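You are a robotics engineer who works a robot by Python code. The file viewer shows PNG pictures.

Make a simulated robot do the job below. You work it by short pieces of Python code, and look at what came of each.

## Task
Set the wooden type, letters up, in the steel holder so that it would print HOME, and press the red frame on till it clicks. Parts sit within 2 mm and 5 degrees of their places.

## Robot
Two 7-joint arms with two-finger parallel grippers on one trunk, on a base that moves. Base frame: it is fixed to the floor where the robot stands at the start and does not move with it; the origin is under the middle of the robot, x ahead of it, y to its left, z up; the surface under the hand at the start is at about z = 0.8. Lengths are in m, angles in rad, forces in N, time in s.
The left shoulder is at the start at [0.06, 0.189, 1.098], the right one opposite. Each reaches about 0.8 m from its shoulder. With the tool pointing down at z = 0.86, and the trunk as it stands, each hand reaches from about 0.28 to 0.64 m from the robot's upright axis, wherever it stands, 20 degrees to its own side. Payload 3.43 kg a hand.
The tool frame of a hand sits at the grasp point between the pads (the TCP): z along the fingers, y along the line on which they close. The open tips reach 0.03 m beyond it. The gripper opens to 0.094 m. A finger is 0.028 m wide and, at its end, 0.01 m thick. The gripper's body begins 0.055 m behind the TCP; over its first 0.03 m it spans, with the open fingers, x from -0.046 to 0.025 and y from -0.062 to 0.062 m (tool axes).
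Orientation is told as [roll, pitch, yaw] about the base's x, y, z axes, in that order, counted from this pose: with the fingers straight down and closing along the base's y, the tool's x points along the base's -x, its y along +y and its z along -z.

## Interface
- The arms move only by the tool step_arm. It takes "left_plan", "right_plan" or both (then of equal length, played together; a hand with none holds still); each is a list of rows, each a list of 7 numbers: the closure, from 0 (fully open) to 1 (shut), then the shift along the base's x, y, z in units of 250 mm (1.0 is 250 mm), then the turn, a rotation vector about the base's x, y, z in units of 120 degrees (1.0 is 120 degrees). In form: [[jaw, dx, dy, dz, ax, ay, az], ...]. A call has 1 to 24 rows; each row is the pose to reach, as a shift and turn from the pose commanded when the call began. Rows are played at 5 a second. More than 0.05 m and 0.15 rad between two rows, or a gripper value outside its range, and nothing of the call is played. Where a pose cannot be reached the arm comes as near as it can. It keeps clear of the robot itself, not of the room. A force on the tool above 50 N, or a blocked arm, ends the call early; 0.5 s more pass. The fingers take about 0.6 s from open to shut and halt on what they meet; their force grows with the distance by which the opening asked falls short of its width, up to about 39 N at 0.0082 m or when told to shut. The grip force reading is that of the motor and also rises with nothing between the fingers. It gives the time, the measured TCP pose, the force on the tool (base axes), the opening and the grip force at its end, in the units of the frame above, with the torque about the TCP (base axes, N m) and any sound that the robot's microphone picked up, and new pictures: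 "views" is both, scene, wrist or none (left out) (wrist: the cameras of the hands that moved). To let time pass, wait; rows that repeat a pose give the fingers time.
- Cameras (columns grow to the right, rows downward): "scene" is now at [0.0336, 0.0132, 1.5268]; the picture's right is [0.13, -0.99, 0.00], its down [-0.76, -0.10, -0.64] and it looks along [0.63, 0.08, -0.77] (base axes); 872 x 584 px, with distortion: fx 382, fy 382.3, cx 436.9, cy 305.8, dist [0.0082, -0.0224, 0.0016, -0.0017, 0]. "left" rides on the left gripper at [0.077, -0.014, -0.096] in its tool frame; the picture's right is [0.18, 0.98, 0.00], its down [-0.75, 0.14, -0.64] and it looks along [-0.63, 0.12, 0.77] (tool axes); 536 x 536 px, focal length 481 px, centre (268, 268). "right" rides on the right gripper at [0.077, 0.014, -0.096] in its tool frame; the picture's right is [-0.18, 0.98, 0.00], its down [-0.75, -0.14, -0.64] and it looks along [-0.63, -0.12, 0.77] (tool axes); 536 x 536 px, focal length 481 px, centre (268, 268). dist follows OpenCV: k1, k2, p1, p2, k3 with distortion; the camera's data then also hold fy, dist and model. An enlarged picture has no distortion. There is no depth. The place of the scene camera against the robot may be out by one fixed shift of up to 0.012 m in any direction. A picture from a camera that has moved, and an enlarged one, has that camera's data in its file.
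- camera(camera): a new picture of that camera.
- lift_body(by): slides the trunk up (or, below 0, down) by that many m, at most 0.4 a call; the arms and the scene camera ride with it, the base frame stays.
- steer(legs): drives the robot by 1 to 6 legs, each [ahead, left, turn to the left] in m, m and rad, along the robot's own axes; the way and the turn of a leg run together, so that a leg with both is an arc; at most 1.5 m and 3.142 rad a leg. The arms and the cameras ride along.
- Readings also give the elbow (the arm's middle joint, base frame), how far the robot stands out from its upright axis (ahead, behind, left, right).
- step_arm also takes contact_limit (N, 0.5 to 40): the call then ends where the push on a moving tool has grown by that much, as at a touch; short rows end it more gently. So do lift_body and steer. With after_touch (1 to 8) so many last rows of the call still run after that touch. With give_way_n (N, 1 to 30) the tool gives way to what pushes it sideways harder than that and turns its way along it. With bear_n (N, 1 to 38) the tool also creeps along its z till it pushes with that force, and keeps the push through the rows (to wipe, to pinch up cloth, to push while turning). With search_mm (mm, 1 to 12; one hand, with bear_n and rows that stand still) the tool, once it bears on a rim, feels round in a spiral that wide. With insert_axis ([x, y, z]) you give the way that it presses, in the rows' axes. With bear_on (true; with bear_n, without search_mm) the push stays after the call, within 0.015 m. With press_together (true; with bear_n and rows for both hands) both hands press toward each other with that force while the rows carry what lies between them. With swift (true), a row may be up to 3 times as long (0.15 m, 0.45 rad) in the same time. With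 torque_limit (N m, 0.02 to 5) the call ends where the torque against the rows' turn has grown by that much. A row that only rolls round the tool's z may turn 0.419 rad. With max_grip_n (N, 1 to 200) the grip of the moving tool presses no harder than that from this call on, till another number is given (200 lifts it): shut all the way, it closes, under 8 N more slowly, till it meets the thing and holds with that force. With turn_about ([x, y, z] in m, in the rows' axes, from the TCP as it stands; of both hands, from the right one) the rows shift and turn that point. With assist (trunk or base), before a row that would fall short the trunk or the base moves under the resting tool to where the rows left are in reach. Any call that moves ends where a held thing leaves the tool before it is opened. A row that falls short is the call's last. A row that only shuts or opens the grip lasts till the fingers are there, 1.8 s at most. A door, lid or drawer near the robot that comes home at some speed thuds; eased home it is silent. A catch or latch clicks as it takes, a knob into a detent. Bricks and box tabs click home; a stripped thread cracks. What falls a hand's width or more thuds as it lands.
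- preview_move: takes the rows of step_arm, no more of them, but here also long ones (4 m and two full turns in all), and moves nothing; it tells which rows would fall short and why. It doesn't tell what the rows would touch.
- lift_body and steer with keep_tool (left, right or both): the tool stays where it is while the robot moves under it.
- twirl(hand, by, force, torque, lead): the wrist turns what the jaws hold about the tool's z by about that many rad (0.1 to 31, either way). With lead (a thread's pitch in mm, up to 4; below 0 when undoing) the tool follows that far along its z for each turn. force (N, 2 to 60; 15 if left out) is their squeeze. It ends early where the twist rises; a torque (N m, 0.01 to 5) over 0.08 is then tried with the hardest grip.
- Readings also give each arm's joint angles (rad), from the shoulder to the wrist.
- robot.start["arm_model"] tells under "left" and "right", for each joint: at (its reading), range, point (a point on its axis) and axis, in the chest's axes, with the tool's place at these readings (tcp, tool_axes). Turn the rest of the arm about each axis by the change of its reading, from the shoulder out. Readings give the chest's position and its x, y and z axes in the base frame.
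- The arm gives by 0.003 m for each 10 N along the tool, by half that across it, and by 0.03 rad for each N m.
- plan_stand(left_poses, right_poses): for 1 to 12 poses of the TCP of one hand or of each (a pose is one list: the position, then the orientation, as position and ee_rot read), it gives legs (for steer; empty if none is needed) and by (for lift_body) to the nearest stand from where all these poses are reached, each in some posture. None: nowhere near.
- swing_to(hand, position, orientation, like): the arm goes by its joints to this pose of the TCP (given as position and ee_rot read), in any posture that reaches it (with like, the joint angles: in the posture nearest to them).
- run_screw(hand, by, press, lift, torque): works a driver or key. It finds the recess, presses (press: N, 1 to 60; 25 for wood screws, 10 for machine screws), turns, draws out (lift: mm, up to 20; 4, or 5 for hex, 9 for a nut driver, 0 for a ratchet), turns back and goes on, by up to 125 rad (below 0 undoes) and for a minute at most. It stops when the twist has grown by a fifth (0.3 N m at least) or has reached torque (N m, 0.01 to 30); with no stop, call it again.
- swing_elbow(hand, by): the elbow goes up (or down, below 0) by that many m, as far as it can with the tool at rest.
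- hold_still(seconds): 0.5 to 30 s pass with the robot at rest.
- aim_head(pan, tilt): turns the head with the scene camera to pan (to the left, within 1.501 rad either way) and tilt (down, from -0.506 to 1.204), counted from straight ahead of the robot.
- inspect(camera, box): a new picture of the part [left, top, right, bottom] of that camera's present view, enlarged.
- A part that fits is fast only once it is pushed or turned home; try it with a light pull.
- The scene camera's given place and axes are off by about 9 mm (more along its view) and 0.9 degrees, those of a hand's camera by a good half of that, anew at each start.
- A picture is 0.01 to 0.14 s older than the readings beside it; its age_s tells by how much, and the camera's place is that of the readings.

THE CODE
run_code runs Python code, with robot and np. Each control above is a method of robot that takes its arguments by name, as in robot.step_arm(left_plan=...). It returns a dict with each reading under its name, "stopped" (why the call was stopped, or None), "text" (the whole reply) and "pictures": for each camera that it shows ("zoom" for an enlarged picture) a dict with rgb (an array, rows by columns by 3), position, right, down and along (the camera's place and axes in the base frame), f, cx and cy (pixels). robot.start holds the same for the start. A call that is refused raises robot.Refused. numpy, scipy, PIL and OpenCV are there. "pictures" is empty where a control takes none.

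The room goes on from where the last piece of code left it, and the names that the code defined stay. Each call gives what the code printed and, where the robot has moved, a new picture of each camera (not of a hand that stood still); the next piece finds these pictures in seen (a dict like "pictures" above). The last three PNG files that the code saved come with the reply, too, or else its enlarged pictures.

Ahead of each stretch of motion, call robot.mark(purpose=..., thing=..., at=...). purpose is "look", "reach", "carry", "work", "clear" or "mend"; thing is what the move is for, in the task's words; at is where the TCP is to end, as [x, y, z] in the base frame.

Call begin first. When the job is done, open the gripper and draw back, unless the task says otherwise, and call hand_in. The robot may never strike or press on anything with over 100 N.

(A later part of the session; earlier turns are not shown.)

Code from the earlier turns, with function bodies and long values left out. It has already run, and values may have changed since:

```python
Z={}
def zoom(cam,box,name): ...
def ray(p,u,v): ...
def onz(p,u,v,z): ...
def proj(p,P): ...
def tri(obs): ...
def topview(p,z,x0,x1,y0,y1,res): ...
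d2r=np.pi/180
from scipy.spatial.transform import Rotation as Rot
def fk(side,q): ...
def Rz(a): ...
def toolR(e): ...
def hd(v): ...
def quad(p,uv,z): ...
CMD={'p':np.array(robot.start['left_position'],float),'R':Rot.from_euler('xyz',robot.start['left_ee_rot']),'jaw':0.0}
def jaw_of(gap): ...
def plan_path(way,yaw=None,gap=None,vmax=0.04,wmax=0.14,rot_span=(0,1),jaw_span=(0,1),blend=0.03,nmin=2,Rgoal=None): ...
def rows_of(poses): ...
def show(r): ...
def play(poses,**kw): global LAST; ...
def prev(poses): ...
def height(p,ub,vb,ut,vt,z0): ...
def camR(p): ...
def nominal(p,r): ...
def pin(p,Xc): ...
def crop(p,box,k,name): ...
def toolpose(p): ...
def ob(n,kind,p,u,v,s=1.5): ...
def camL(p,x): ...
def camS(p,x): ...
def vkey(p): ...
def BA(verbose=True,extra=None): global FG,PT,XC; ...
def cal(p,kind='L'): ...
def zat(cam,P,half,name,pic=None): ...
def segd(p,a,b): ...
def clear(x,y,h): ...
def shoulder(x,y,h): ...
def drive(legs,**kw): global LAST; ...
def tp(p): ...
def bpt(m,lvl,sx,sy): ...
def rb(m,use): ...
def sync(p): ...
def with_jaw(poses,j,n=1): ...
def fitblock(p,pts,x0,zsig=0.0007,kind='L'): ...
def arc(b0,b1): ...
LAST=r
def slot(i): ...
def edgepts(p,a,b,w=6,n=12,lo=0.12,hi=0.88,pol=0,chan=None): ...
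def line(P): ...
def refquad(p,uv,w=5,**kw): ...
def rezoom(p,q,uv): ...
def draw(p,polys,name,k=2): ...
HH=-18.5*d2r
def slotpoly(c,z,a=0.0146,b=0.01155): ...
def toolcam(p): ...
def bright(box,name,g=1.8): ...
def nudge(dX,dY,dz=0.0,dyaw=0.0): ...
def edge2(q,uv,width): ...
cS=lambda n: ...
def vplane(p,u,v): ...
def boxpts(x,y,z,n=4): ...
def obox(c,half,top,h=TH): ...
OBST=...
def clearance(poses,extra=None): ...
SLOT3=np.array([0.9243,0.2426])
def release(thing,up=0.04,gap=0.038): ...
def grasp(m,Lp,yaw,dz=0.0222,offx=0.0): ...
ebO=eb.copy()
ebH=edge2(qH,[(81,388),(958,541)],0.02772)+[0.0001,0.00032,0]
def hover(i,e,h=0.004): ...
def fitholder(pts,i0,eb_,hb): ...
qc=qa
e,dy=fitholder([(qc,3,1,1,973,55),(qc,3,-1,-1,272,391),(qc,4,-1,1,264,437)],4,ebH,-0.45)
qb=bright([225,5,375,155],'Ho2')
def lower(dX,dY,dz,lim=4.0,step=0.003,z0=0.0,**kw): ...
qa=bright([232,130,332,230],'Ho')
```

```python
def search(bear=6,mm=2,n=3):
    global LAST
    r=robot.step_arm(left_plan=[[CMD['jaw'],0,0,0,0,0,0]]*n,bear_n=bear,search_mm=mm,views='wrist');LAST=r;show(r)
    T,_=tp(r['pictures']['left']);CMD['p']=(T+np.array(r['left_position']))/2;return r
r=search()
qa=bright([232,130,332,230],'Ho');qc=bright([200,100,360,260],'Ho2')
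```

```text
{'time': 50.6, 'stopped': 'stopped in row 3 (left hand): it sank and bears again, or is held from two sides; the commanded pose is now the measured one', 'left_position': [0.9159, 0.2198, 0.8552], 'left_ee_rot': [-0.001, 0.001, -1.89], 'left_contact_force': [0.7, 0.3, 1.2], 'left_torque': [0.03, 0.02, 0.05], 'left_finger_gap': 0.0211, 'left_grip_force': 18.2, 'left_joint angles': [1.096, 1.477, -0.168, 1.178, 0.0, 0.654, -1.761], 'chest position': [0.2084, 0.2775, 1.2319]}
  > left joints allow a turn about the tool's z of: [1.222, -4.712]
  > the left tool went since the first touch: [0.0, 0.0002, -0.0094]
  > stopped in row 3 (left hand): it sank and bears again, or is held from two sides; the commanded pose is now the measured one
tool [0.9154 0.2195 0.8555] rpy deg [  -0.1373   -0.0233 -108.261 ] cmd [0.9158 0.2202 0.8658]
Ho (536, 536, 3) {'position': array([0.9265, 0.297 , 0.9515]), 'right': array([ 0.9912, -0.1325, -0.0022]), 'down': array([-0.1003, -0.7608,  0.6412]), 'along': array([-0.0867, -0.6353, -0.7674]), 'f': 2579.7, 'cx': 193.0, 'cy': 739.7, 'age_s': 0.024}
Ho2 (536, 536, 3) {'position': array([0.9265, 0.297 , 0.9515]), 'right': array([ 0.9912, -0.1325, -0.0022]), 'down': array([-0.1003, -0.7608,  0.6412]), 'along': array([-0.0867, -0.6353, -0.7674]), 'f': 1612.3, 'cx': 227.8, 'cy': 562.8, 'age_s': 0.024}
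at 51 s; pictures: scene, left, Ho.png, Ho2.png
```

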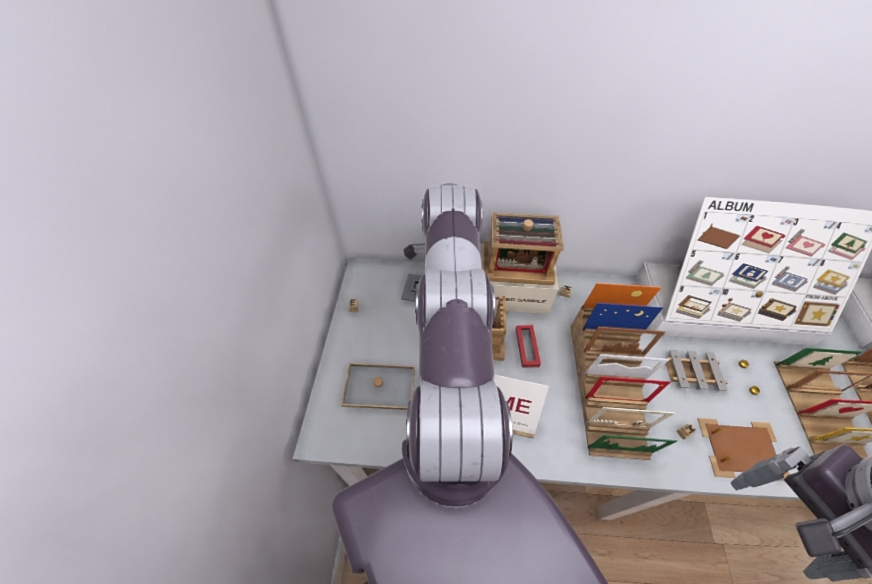

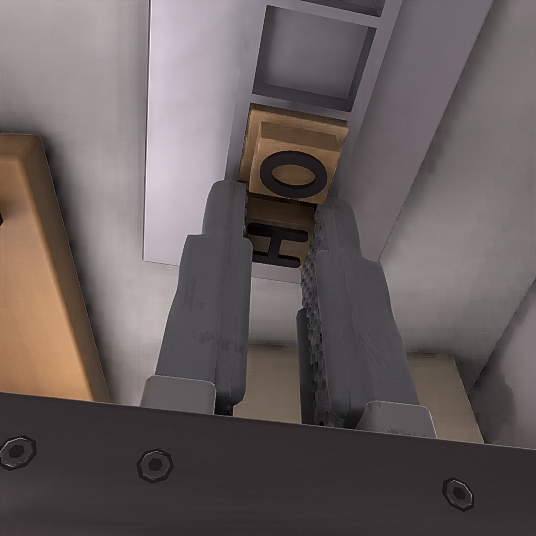

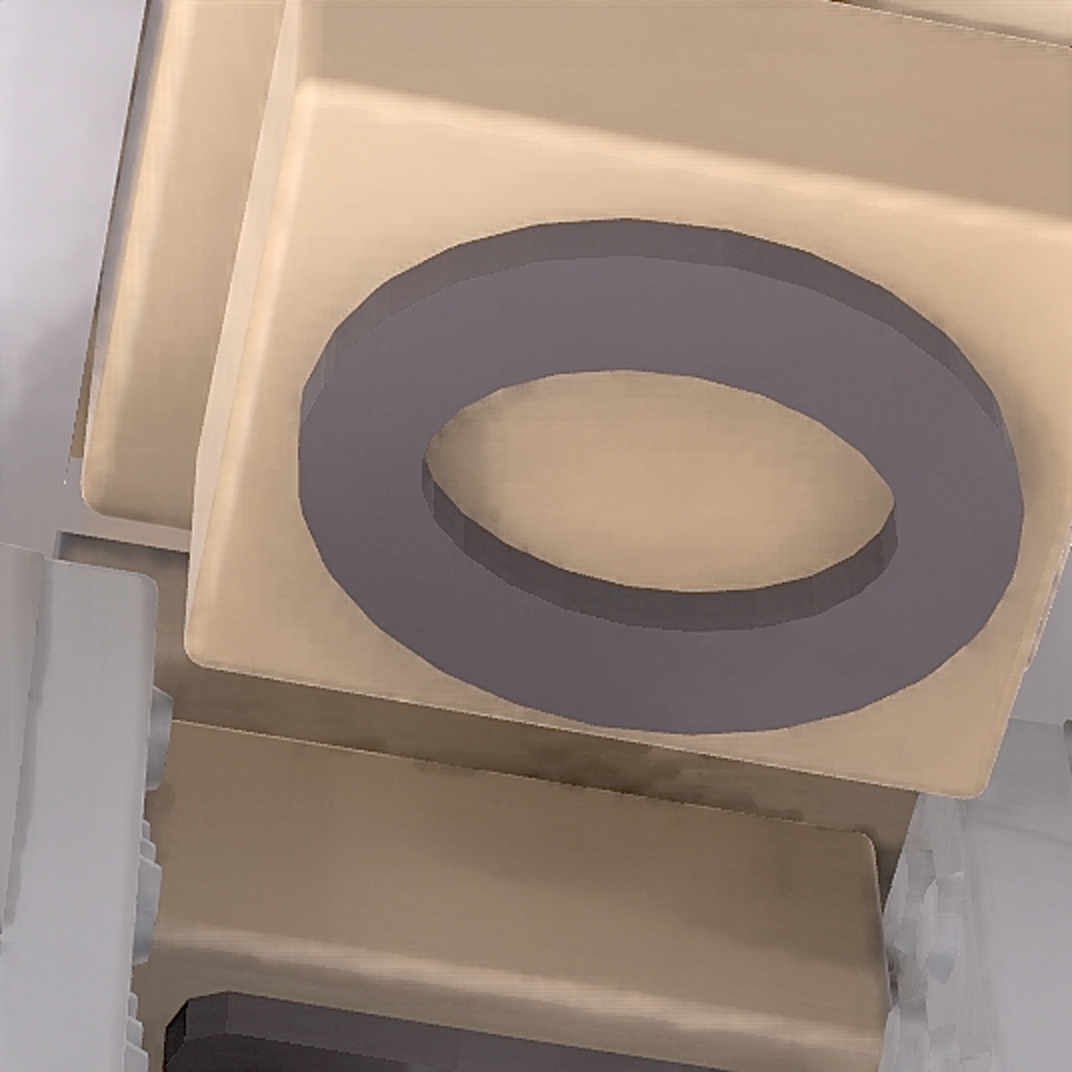

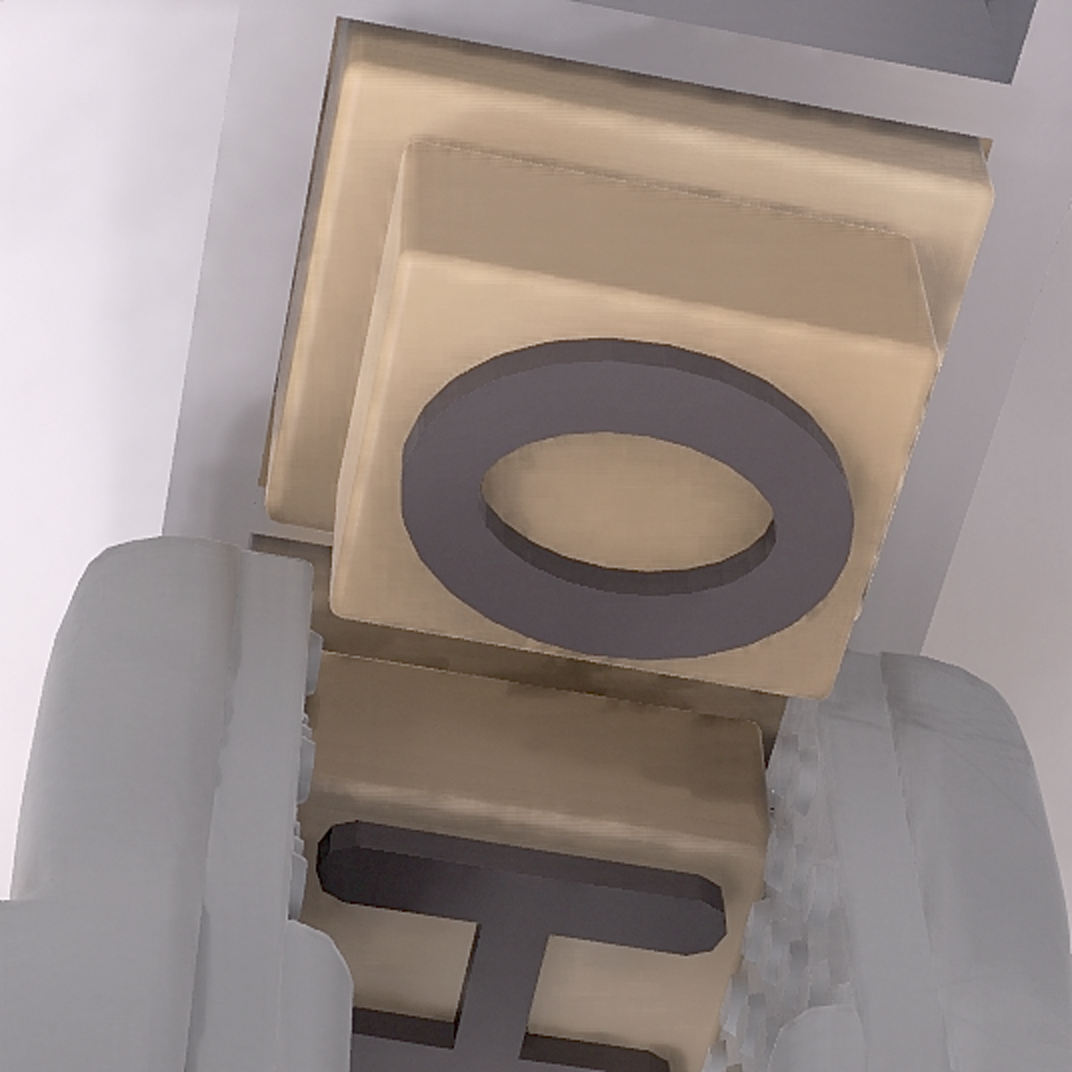

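```python
SLOT4=CMD['p'][:2].copy()
rk=cS('rack')
def onx(p,u,v,x):
    o,d=ray(p,u,v);return o+d*(x-o[0])/d[0]
print([onx(rk,u,v,0.346-0.025)-[0.346,-0.058,1.0676] for u,v in [(277,320),(560,345),(279,280),(282,270),(577,300)]])
OBST['rack_lo']=obox((0.474,-0.1008),(0.04,0.071),0.922);OBST['rack_mid']=obox((0.57,-0.12),(0.058,0.071),0.96);OBST['rack_hi']=obox((0.70,-0.146),(0.08,0.071),1.01)
TOOL=np.vstack([boxpts((-0.014,0.014),(-0.035,0.035),(-0.055,0.047)),boxpts((-0.028,0.028),(-0.058,0.058),(-0.115,-0.055)),boxpts((-0.047,0.0),(-0.04,0.04),(-0.115,-0.055)),boxpts((0.07,0.127),(-0.045,0.01),(-0.135,-0.08)),
   [(0.06*np.cos(a),0.06*np.sin(a),-0.205) for a in np.linspace(0,6.28,20)]])
Mxy=[0.462,-0.254]
save=dict(CMD);CMD['p']=CMD['p']+[0,0,0.04];CMD['jaw']=jaw_of(0.038)
wayM=[[0.91,0.225,0.99],[0.62,0.09,1.0],[0.47,-0.10,0.995],[*Mxy,0.975],[*Mxy,0.88]]
ppM=plan_path(wayM,yaw=18*d2r,rot_span=(0.1,0.8),blend=0.04,vmax=0.047);clearance(ppM)
clearance([ppM[-1],(0,np.r_[Mxy,0.846],ppM[-1][2],0)][1:]) if False else None
CMD.update(p=np.r_[Mxy,0.88],R=Rot.from_euler('z',18*d2r));clearance([(0,np.r_[Mxy,0.846],CMD['R'],0)])
CMD.update(p=np.array([0.932,0.265,0.95]),R=Rot.from_euler('z',71.5*d2r));clearance([(0,np.array([0.932,0.265,0.854]),CMD['R'],0)])
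CMD.update(save);prev(ppM)
```

```text
[array([-0.025 ,  0.0466,  0.0551]), array([-0.025 , -0.0499,  0.0577]), array([-0.025 ,  0.0482,  0.0783]), array([-0.025 ,  0.0477,  0.084 ]), array([-0.025 , -0.0488,  0.0838])]
{'bwall': (0.062, 1), 'shadowbox': (0.02, 4), 'pedestal': (0.042, 5), 'sample': (0.001, 5), 'card': (0.029, 13), 'rack_lo': (0.011, 20), 'rack_hi': (0.067, 13), 'rack_mid': (-0.01, 15)}
{'rack_lo': (0.017, 1), 'rack_mid': (0.024, 1)}
{'bwall': (0.054, 1), 'shadowbox': (0.039, 1), 'pedestal': (0.024, 1), 'sample': (0.01, 1)}
23 every row is in reach
at 51 s; pictures: scene
```

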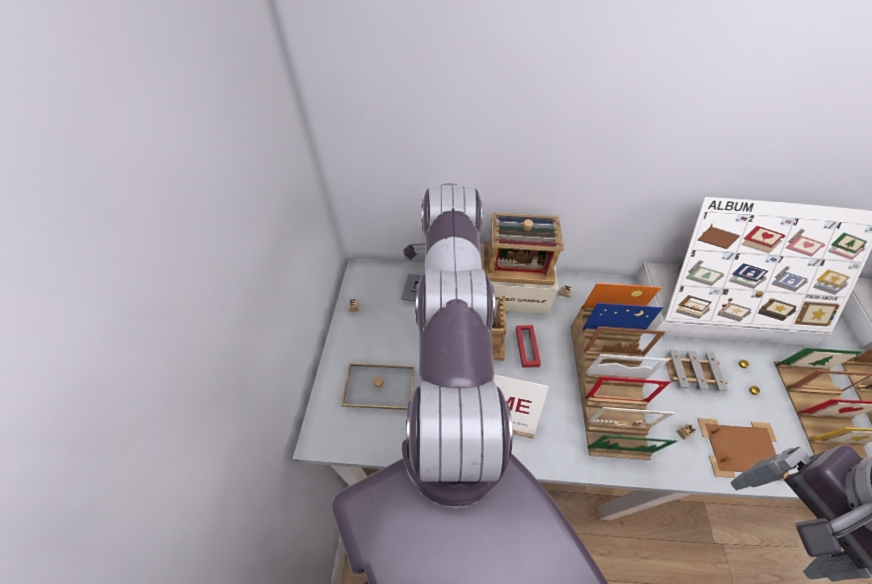

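```python
zoom('scene',[385,225,445,265],'camh')
zoom('scene',[455,200,605,320],'sample3')
T,R=toolpose(LAST['pictures']['left'])
c=cS('camh')
draw(Z['camh'],[proj(c,T+np.array([(x,y,z) for x,z in [(0.07,-0.08),(0.127,-0.08),(0.127,-0.135),(0.07,-0.135)]])@R.T) for y in (-0.045,0.01)],'ov',1)
```

```text
camh (583, 872, 3) {'position': array([0.2765, 0.323 , 1.6554]), 'right': array([-0.1245, -0.9922,  0.0001]), 'down': array([-0.8079,  0.1013, -0.5805]), 'along': array([ 0.576 , -0.0723, -0.8143]), 'f': 4952.4, 'cx': 719.3, 'cy': 1079.6, 'age_s': 0.033}
sample3 (583, 872, 3) {'position': array([0.2765, 0.323 , 1.6554]), 'right': array([-0.1245, -0.9922,  0.0001]), 'down': array([-0.8079,  0.1013, -0.5805]), 'along': array([ 0.576 , -0.0723, -0.8143]), 'f': 1854.6, 'cx': -17.2, 'cy': 514.7, 'age_s': 0.033}
at 51 s; pictures: camh.png, sample3.png, ov.png
```

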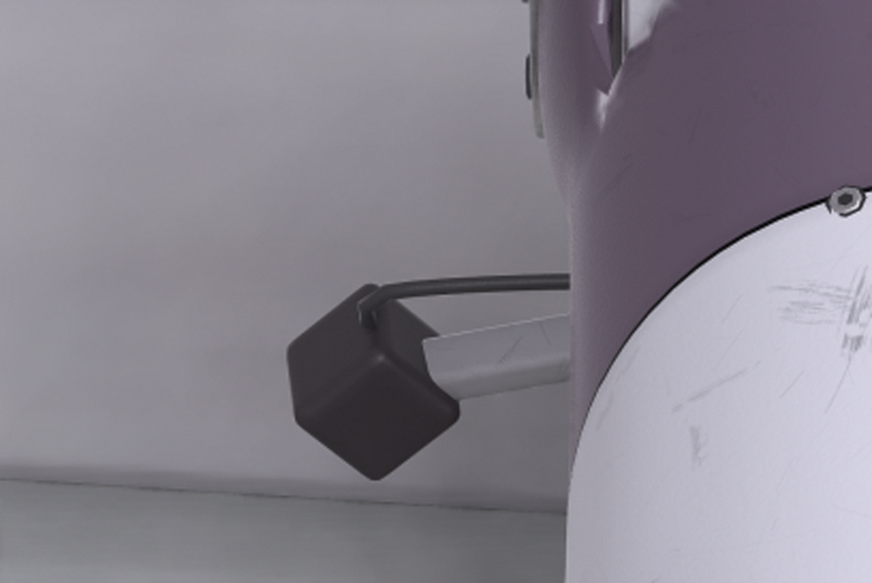

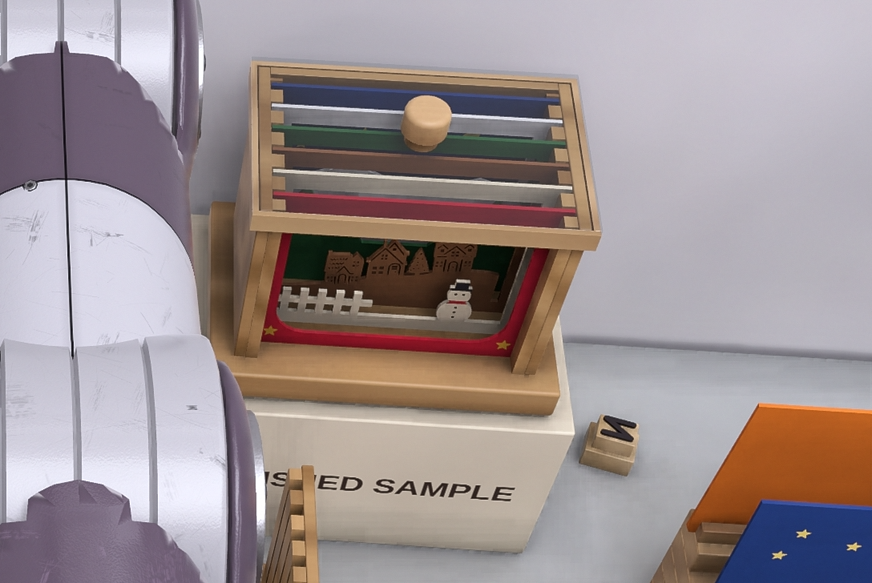

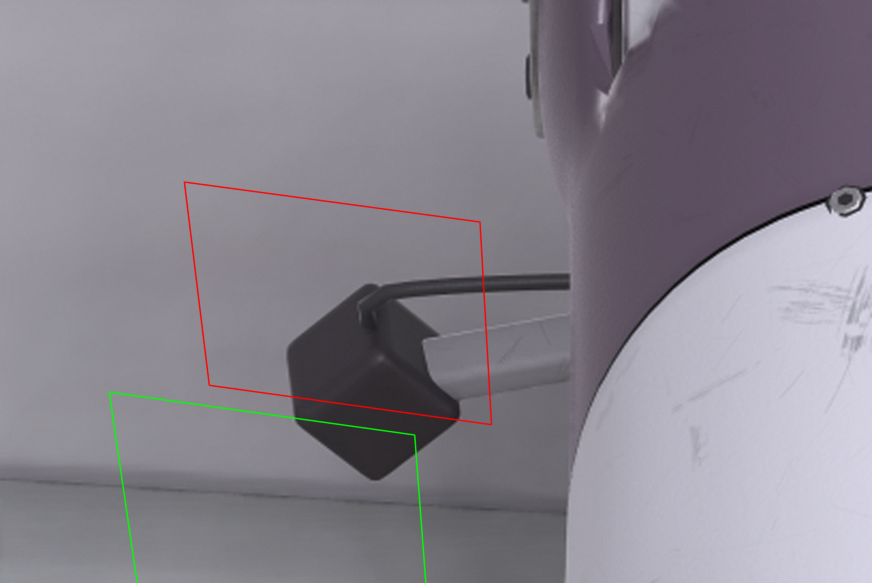

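```python
Ls=np.array([tri([(cS('sample'),*a),(cS('sample3'),*b)])[0] for a,b in [((269,141),(251,216)),((323,58),(251,60)),((561,100),(578,77)),((521,188),(602,234))]]);print(Ls)
print('base',tri([(cS('sample'),508,350),(cS('sample3'),560,398)]))
OBST['sample']=obox(Ls.mean(0)[:2],(0.058,0.083),1.05);OBST['knob']=obox(Ls.mean(0)[:2],(0.012,0.012),1.075);OBST['sbase']=obox(Ls.mean(0)[:2],(0.066,0.092),0.927)
TOOL=np.vstack([boxpts((-0.014,0.014),(-0.035,0.035),(-0.055,0.03)),boxpts((-0.012,0.012),(-0.014,0.014),(0.03,0.048),2),boxpts((-0.028,0.028),(-0.052,0.052),(-0.115,-0.055)),boxpts((-0.047,0.0),(-0.04,0.04),(-0.115,-0.055)),boxpts((0.065,0.11),(-0.035,0.003),(-0.13,-0.085)),
   [(0.06*np.cos(a),0.06*np.sin(a),-0.205) for a in np.linspace(0,6.28,20)]])
save=dict(CMD);CMD['p']=CMD['p']+[0,0,0.04];CMD['jaw']=jaw_of(0.038)
wayM=[[0.905,0.235,0.995],[0.70,0.19,1.005],[0.46,0.02,1.0],[Mxy[0]-0.004,Mxy[1]+0.005,0.99],[*Mxy,0.88]]
ppM=plan_path(wayM,yaw=18*d2r,rot_span=(0.1,0.8),blend=0.05,vmax=0.048);clearance(ppM)
CMD.update(p=np.r_[Mxy,0.88],R=Rot.from_euler('z',18*d2r));clearance([(0,np.r_[Mxy,0.846],CMD['R'],0)])
CMD.update(p=np.array([0.932,0.265,0.95]),R=Rot.from_euler('z',71.5*d2r));clearance([(0,np.array([0.932,0.265,0.854]),CMD['R'],0)])
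CMD.update(save);prev(ppM)
```

```text
[[ 0.8669  0.1227  1.0347]
 [ 0.9709  0.1002  1.0356]
 [ 0.9367 -0.0555  1.0359]
 [ 0.832  -0.0324  1.0366]]
base (array([ 0.8247, -0.0389,  0.9253]), [0.00046828327420052275, 0.000468283274200424])
{'bwall': (0.064, 1), 'shadowbox': (0.025, 4), 'pedestal': (0.062, 1), 'sample': (0.043, 4), 'card': (0.031, 13), 'rack_lo': (0.022, 19), 'rack_mid': (0.019, 18), 'sbase': (0.056, 1)}
{'rack_lo': (0.022, 1), 'rack_mid': (0.024, 1)}
{'bwall': (0.055, 1), 'shadowbox': (0.044, 1), 'pedestal': (0.034, 1), 'sample': (0.036, 1), 'sbase': (0.03, 1)}
23 every row is in reach
at 51 s; pictures: scene
```

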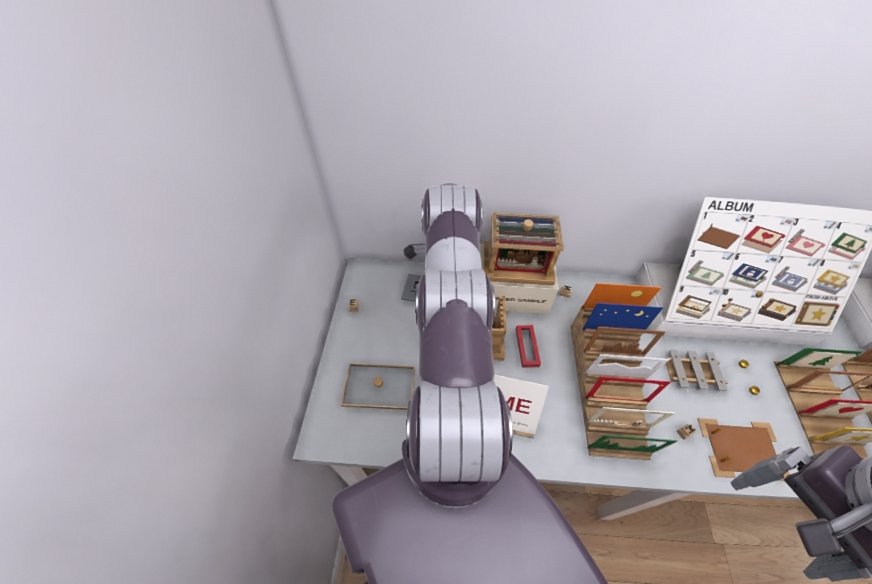

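```python
r=release("wooden type H")
assert not r['stopped'] and r['left_finger_gap']>0.034
robot.mark(purpose="reach",thing="wooden type M",at=[*Mxy,0.847])
ppM=plan_path(wayM,yaw=18*d2r,rot_span=(0.1,0.8),blend=0.05,vmax=0.048)
r=play(ppM,views='both');Lp=r['pictures']['left'];tp(Lp)
zat('left',[*Mxy,0.817],70,'Mp',Lp)
zat('scene',[0.93,0.255,0.82],26,'hH',r['pictures']['scene'])
```

```text
{'time': 51.9, 'stopped': None, 'left_position': [0.9144, 0.2197, 0.8953], 'left_ee_rot': [-0.001, 0.001, -1.89], 'left_contact_force': [0.2, 0.3, 1.0], 'left_torque': [0.01, 0.02, 0.0], 'left_finger_gap': 0.0382, 'left_grip_force': 0.2, 'left_joint angles': [1.096, 1.361, -0.164, 1.269, -0.002, 0.675, -1.761], 'chest position': [0.2089, 0.2774, 1.233]}
  > left joints allow a turn about the tool's z of: [1.222, -4.712]
  err mm [-1.2683  0.0371 -0.0491]
{'time': 57.5, 'stopped': None, 'left_position': [0.4617, -0.2563, 0.8806], 'left_ee_rot': [0.003, 0.004, 0.309], 'left_contact_force': [0.4, -0.3, -0.6], 'left_torque': [-0.02, 0.0, -0.01], 'left_finger_gap': 0.0382, 'left_grip_force': 0.1, 'left_joint angles': [-0.243, 1.459, -0.07, 0.922, 0.002, 0.833, 1.775], 'chest position': [0.2078, 0.276, 1.2302]}
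  > left joints allow a turn about the tool's z of: [4.712, -1.222]
  err mm [-0.3 -2.3  0.6]
tool [ 0.4634 -0.2568  0.8798] rpy deg [ 0.171   0.1161 17.7061] cmd [ 0.462 -0.254  0.88 ]
Mp (536, 536, 3) {'position': array([ 0.3946, -0.2938,  0.9759]), 'right': array([-0.4749,  0.88  ,  0.0035]), 'down': array([0.6772, 0.3628, 0.6401]), 'along': array([ 0.562 ,  0.3063, -0.7682]), 'f': 1842.6, 'cx': 210.6, 'cy': 620.2, 'age_s': 0.028}
hH (583, 872, 3) {'position': array([0.2743, 0.3203, 1.6529]), 'right': array([-0.1245, -0.9922, -0.0017]), 'down': array([-0.8072,  0.1023, -0.5814]), 'along': array([ 0.577 , -0.071 , -0.8136]), 'f': 4268.2, 'cx': 501.6, 'cy': 501.6, 'age_s': 0.038}
at 58 s; pictures: scene, left, Mp.png, hH.png
```

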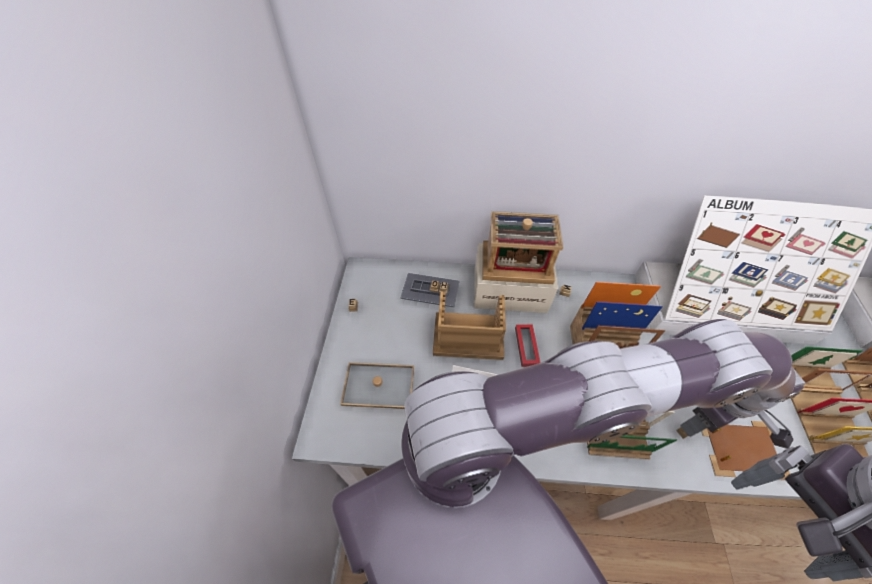

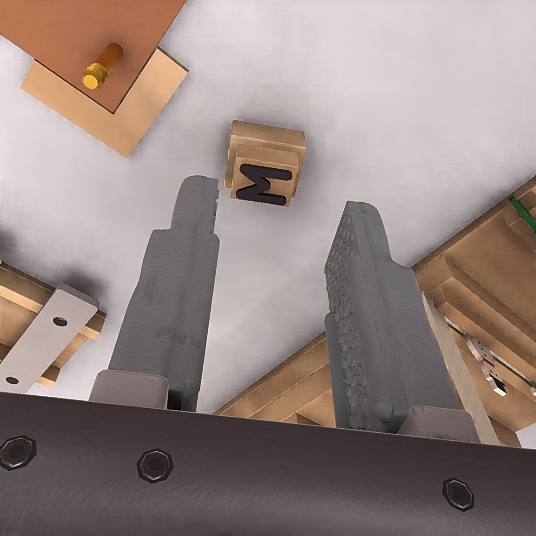

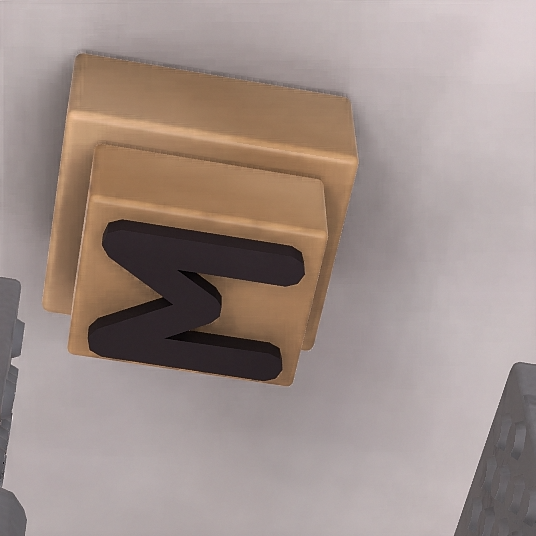

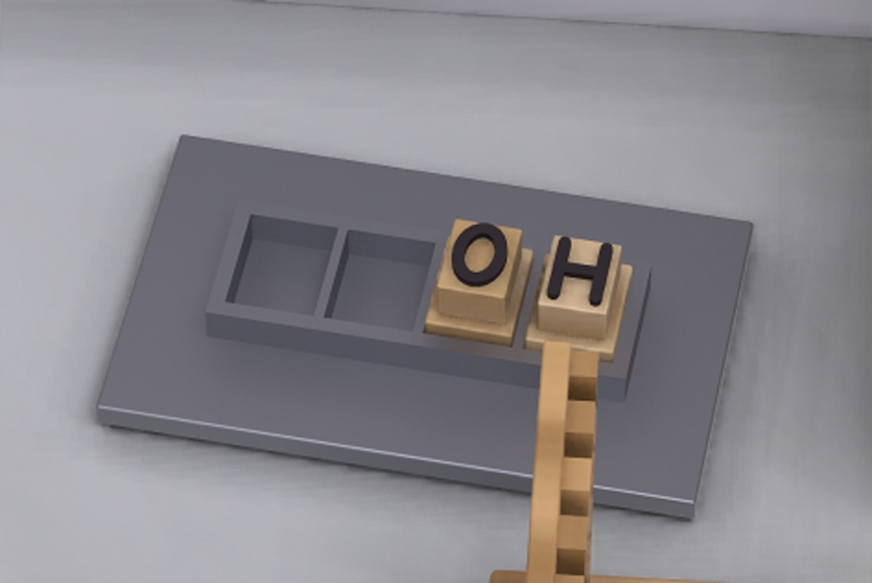

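```python
ptsM=[(0,-1,1,91,197),(0,1,1,327,234),(0,1,-1,292,386),(0,-1,-1,68,353),(1,-1,1,97,142),(1,1,1,321,179),(2,-1,1,68,112),(2,1,1,358,158),(2,-1,-1,42,310),(2,1,-1,311,351),(3,-1,1,78,52),(3,1,1,349,96)]
mM=fitblock(Z['Mp'],ptsM,[*Mxy,0.8245,108*d2r],0.002)
assert np.linalg.norm(mM[:2]-Mxy)<0.01 and abs(mM[2]-0.8245)<0.003
r=grasp(mM,Lp,mM[3]-np.pi/2)
qM=bright([232,130,332,230],'Mg')
```

```text
block [ 0.4643 -0.2607  0.8244] hd 108.35854797509297 rms 0.7197355979341816
  in tool mm [ 0.2622 -4.0827 55.3935] rel hd 0.6527505944737015
{'time': 59.6, 'stopped': None, 'left_position': [0.4638, -0.2581, 0.8465], 'left_ee_rot': [0.006, -0.002, 0.326], 'left_contact_force': [-0.1, 0.2, 0.7], 'left_torque': [0.02, 0.03, -0.01], 'left_finger_gap': 0.021, 'left_grip_force': 17.4, 'left_joint angles': [-0.241, 1.583, -0.086, 0.794, -0.002, 0.853, 1.791], 'chest position': [0.2079, 0.2761, 1.2302]}
  > left joints allow a turn about the tool's z of: [4.712, -1.222]
  err mm [-0.4569  2.5768 -0.0817]
tool [ 0.4657 -0.2583  0.8473] rpy deg [ 0.2944 -0.1433 18.6203] cmd [ 0.4643 -0.2607  0.8466]
Mg (536, 536, 3) {'position': array([ 0.3971, -0.2967,  0.943 ]), 'right': array([-0.4888,  0.8723,  0.0048]), 'down': array([0.669 , 0.3714, 0.6438]), 'along': array([ 0.5599,  0.318 , -0.7652]), 'f': 2579.7, 'cx': 193.0, 'cy': 739.7, 'age_s': 0.029}
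at 60 s; pictures: scene, left, Mg.png
```

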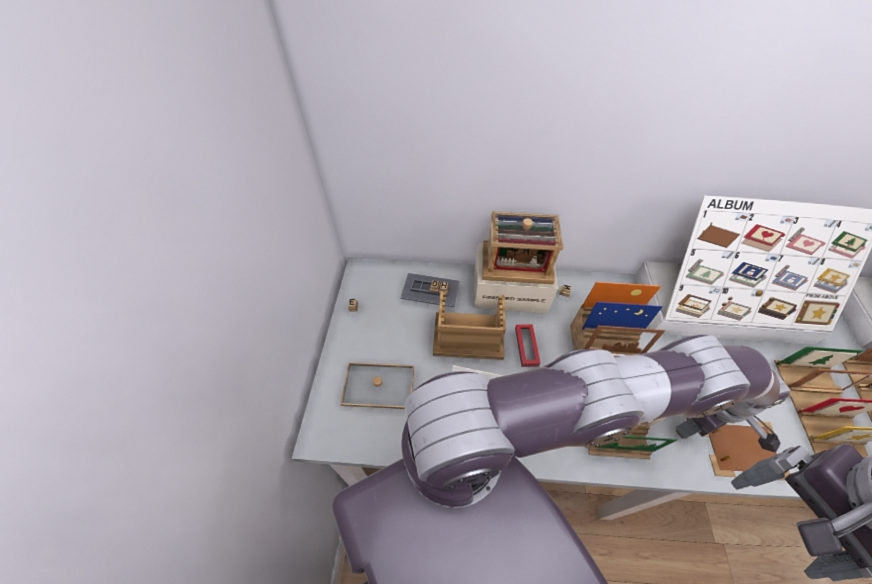

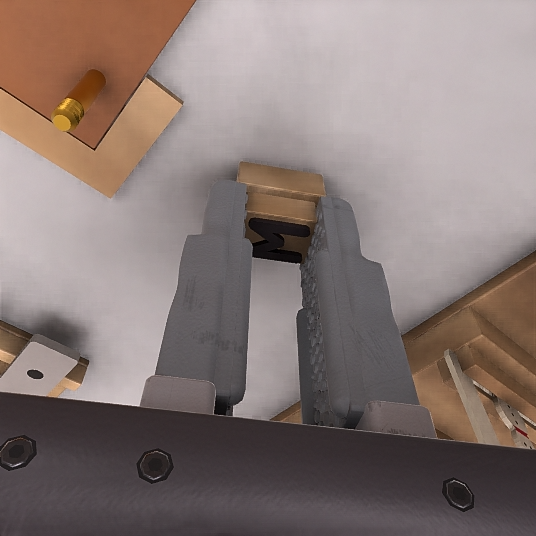

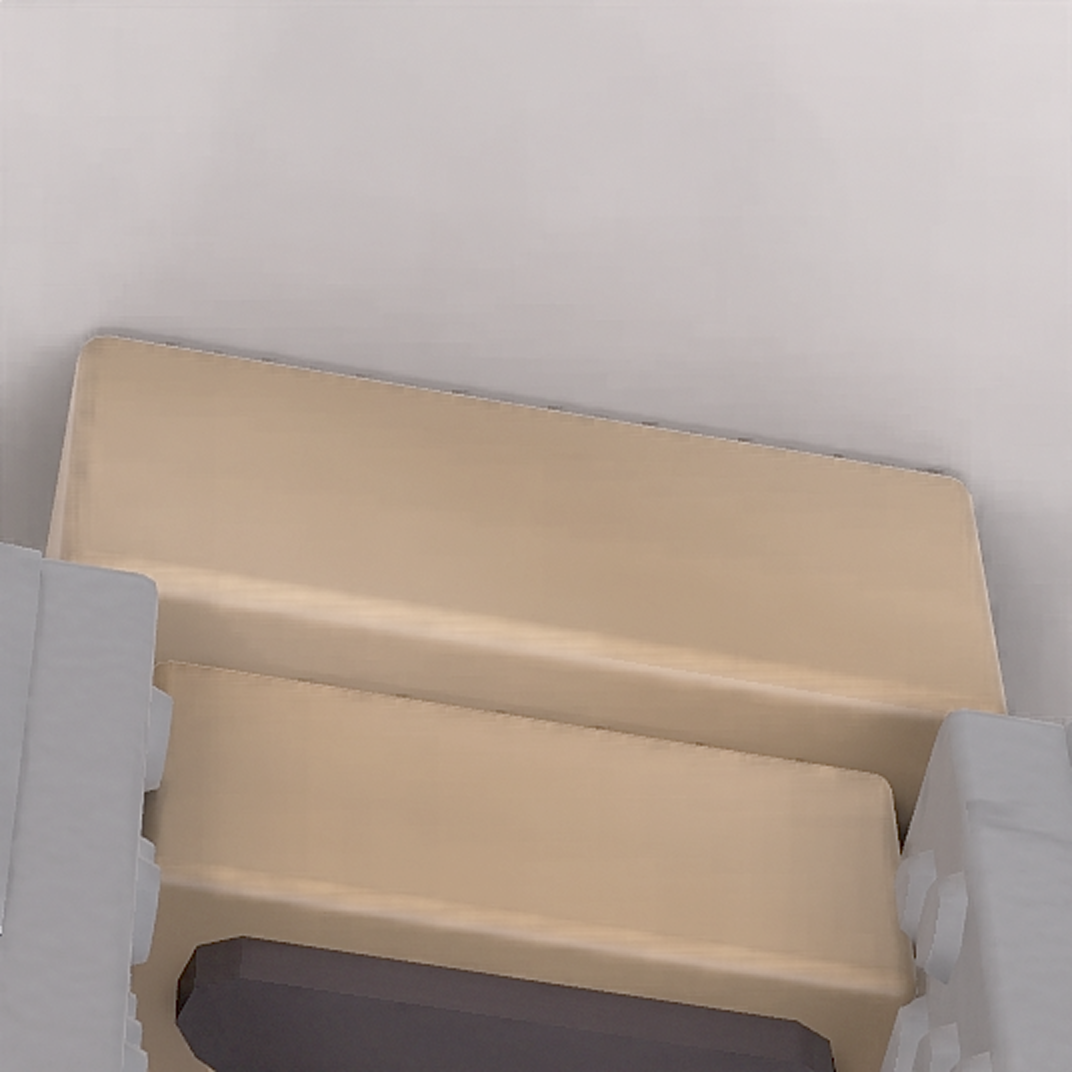

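```python
ebM=edge2(qM,[(80,330),(970,478)],0.02772)+[0.0001,0.00032,0]
c3=np.r_[SLOT3,0]+Rz(HH)@[ebO[0],ebO[1]-0.011,0];c4=np.r_[SLOT4,0]+Rz(HH)@[ebH[0],ebH[1]-0.011,0]
HC3=((c3+Rz(HH)@[0,0.0125,0])+(c4+Rz(HH)@[0,0.0375,0]))/2;print(c3,c4,HC3);HC=HC3[:2]
ZRIM=0.865+ebO[2]
T2=np.r_[slot(2),ZRIM+0.005-ebM[2]]+Rz(HH)@[ebM[0],ebM[1]-0.011,0];print(T2)
robot.mark(purpose="carry",thing="wooden type M",at=[T2[0],T2[1],0.855])
p0=CMD['p'].copy()
pp=plan_path([[p0[0]-0.004,p0[1]+0.006,0.99],[0.46,0.02,1.0],[0.70,0.20,1.005],[T2[0]-0.008,T2[1],0.995],[T2[0],T2[1],T2[2]+0.004]],yaw=HH+np.pi/2,rot_span=(0.15,0.8),blend=0.05,vmax=0.049)
pp+=[(pp[-1][0],T2+[0,0,dz],pp[-1][2],pp[-1][3]) for dz in (0,)]
clearance(pp);prev(pp)
print(max(np.linalg.norm(pp[i+1][1]-pp[i][1]) for i in range(len(pp)-1)))
```

```text
[ -0.3527  12.4709 -45.7573] 0.14
[0.9239 0.2422 0.    ] [0.9155 0.2191 0.    ] [0.9277 0.2543 0.    ]
[0.932  0.268  0.8692]
{'bwall': (0.056, 24), 'shadowbox': (0.026, 19), 'pedestal': (0.049, 24), 'sample': (0.033, 20), 'card': (0.031, 10), 'rack_lo': (0.022, 5), 'rack_mid': (0.013, 6), 'sbase': (0.041, 24)}
24 every row is in reach
0.047378360567367925
at 60 s; pictures: scene
```

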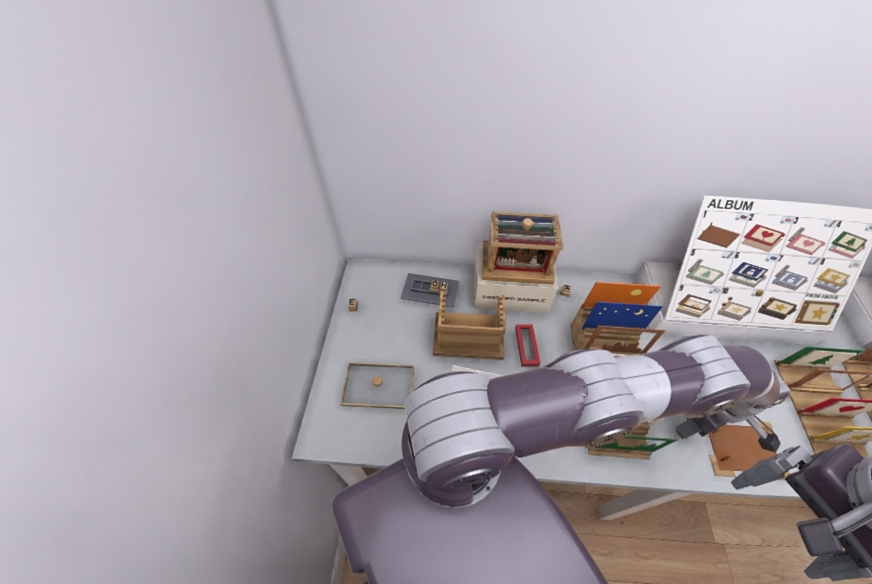

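```python
r=play(pp,views='wrist');Lq=r['pictures']['left'];tp(Lq)
qa=bright([232,130,332,230],'Mo');qb=bright([215,0,395,180],'Mo2')
```

```text
{'time': 65.1, 'stopped': None, 'left_position': [0.9327, 0.2711, 0.8685], 'left_ee_rot': [0.002, 0.001, 1.253], 'left_contact_force': [-0.3, -0.9, 0.0], 'left_torque': [0.04, 0.01, 0.02], 'left_finger_gap': 0.021, 'left_grip_force': 18.0, 'left_joint angles': [1.196, 1.365, 0.049, 0.993, -0.002, 0.735, 1.283], 'chest position': [0.209, 0.2777, 1.2298]}
  > left joints allow a turn about the tool's z of: [4.189, -1.745]
  err mm [ 0.742   3.1485 -0.7451]
tool [0.935  0.2703 0.869 ] rpy deg [ 0.0907 -0.0418 71.6671] cmd [0.932  0.268  0.8692]
Mo (536, 536, 3) {'position': array([0.9242, 0.1927, 0.9649]), 'right': array([-0.991 ,  0.1338,  0.0016]), 'down': array([0.1036, 0.7597, 0.642 ]), 'along': array([ 0.0846,  0.6364, -0.7667]), 'f': 2579.7, 'cx': 193.0, 'cy': 739.7, 'age_s': 0.03}
Mo2 (536, 536, 3) {'position': array([0.9242, 0.1927, 0.9649]), 'right': array([-0.991 ,  0.1338,  0.0016]), 'down': array([0.1036, 0.7597, 0.642 ]), 'along': array([ 0.0846,  0.6364, -0.7667]), 'f': 1433.2, 'cx': 157.8, 'cy': 798.0, 'age_s': 0.03}
at 65 s; pictures: scene, left, Mo.png, Mo2.png
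```

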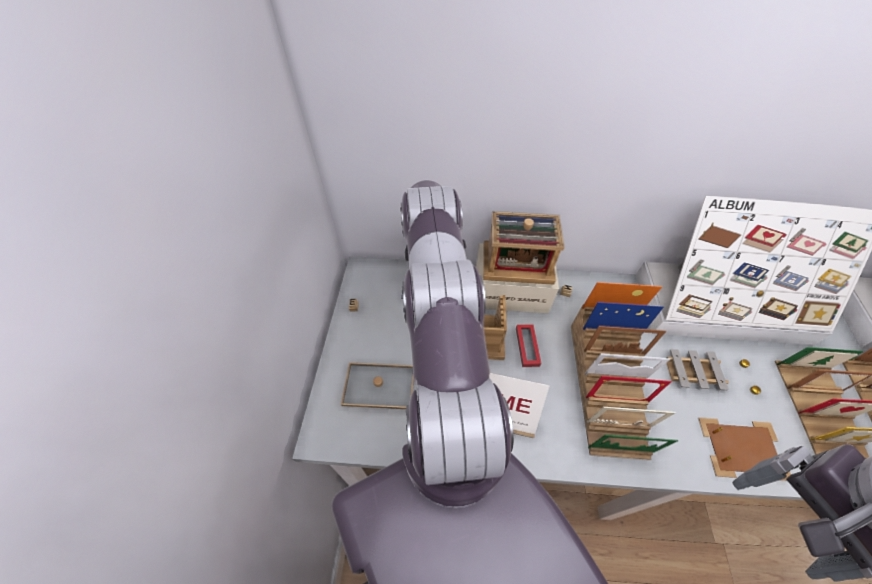

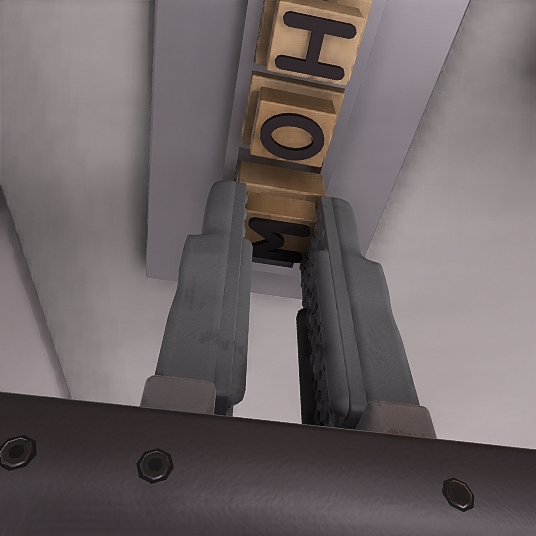

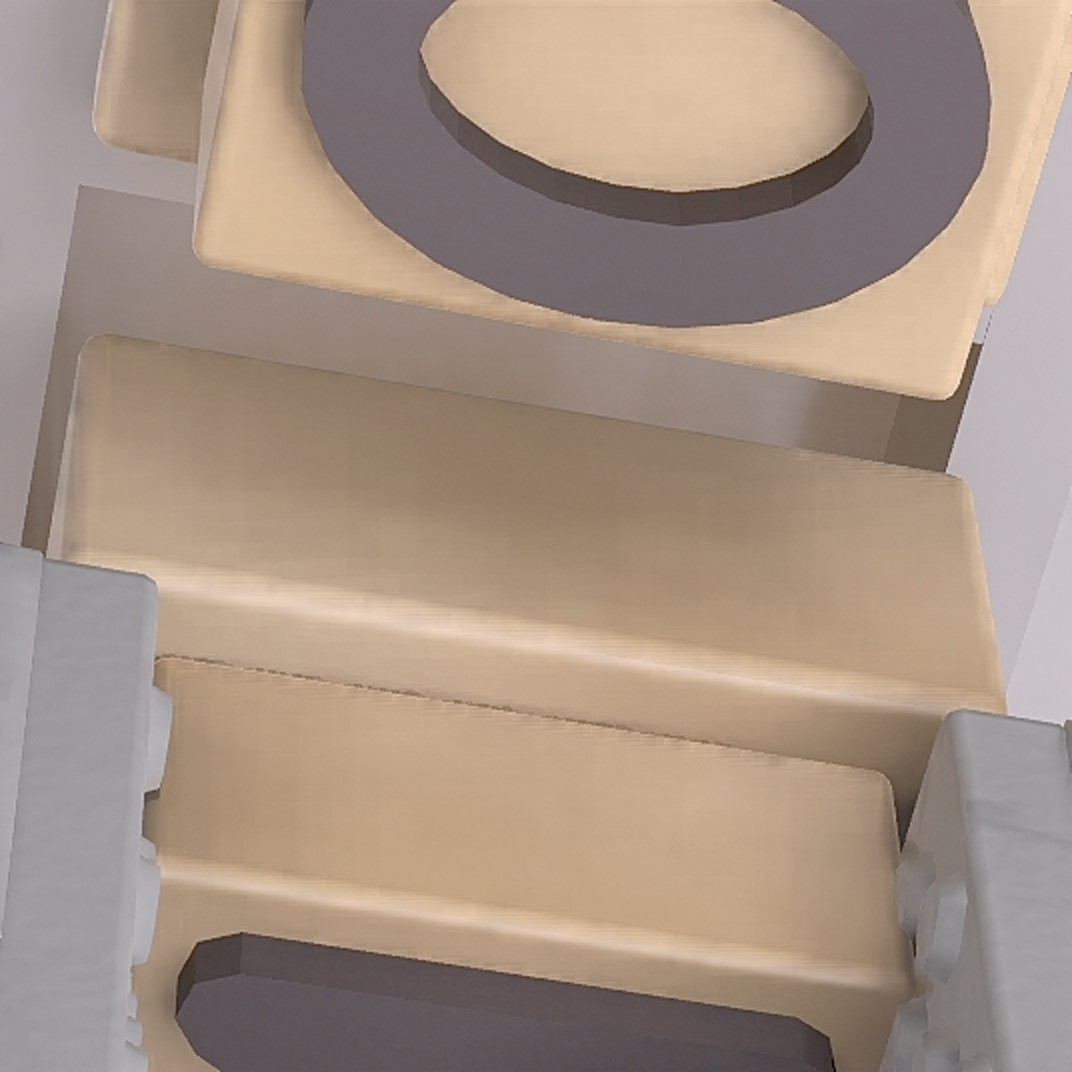

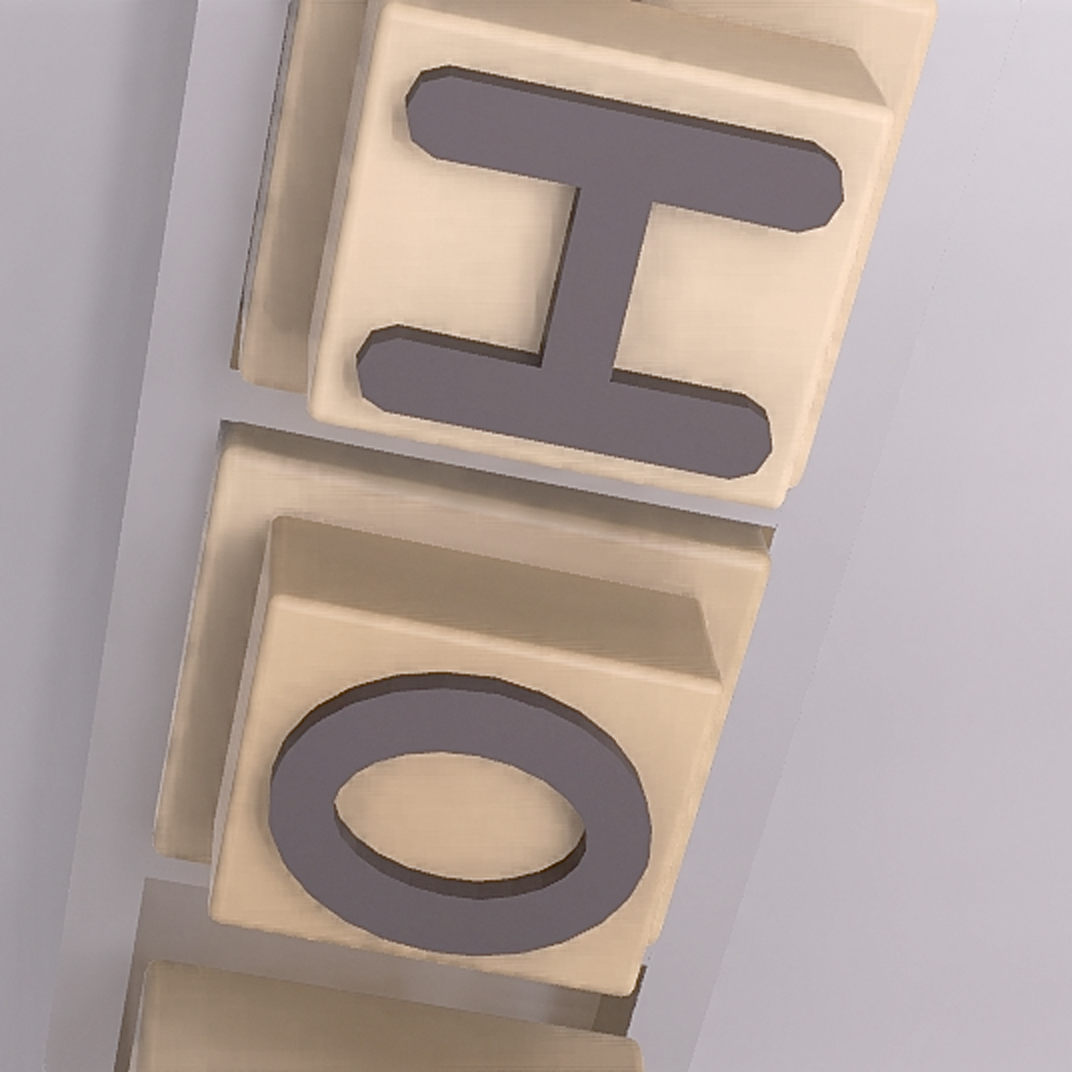

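```python
e,dy=fitholder([(qa,3,-1,1,79,184),(qa,3,1,1,983,345),(qb,2,-1,1,220,419),(qb,2,1,1,776,526),(qb,1,-1,-1,229,367)],3,ebM,0.14)
assert np.abs(e[:2]).max()<0.005
r=nudge(-0.9*e[0],-0.85*(e[1]+0.00025),e[2]+0.0018,dy*d2r*0.8)
qa=bright([232,130,332,230],'Mo');qb=bright([215,0,395,180],'Mo2')
```

```text
offset mm [-0.2965  1.7189 -4.5789] dyaw -0.46 res [-0.3 -0.   0.3 -0.4  0.2 -0.6  0.2  0.6 -0.3  0.7]
{'time': 65.9, 'stopped': None, 'left_position': [0.9319, 0.2696, 0.8667], 'left_ee_rot': [0.001, 0.001, 1.244], 'left_contact_force': [0.4, -0.6, 0.1], 'left_torque': [-0.01, 0.01, 0.03], 'left_finger_gap': 0.021, 'left_grip_force': 17.7, 'left_joint angles': [1.192, 1.368, 0.051, 0.991, -0.002, 0.733, 1.278], 'chest position': [0.2091, 0.2777, 1.2298]}
  > left joints allow a turn about the tool's z of: [4.189, -1.745]
  err mm [0.2199 3.3203 0.2338]
tool [0.9342 0.2696 0.8671] rpy deg [ 0.0835 -0.1478 71.1528] cmd [0.9317 0.2663 0.8665]
Mo (536, 536, 3) {'position': array([0.9226, 0.1919, 0.9629]), 'right': array([-0.9898,  0.1427,  0.0012]), 'down': array([0.1099, 0.7576, 0.6434]), 'along': array([ 0.0909,  0.6369, -0.7656]), 'f': 2579.7, 'cx': 193.0, 'cy': 739.7, 'age_s': 0.03}
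Mo2 (536, 536, 3) {'position': array([0.9226, 0.1919, 0.9629]), 'right': array([-0.9898,  0.1427,  0.0012]), 'down': array([0.1099, 0.7576, 0.6434]), 'along': array([ 0.0909,  0.6369, -0.7656]), 'f': 1433.2, 'cx': 157.8, 'cy': 798.0, 'age_s': 0.03}
at 66 s; pictures: scene, Mo.png, Mo2.png
```

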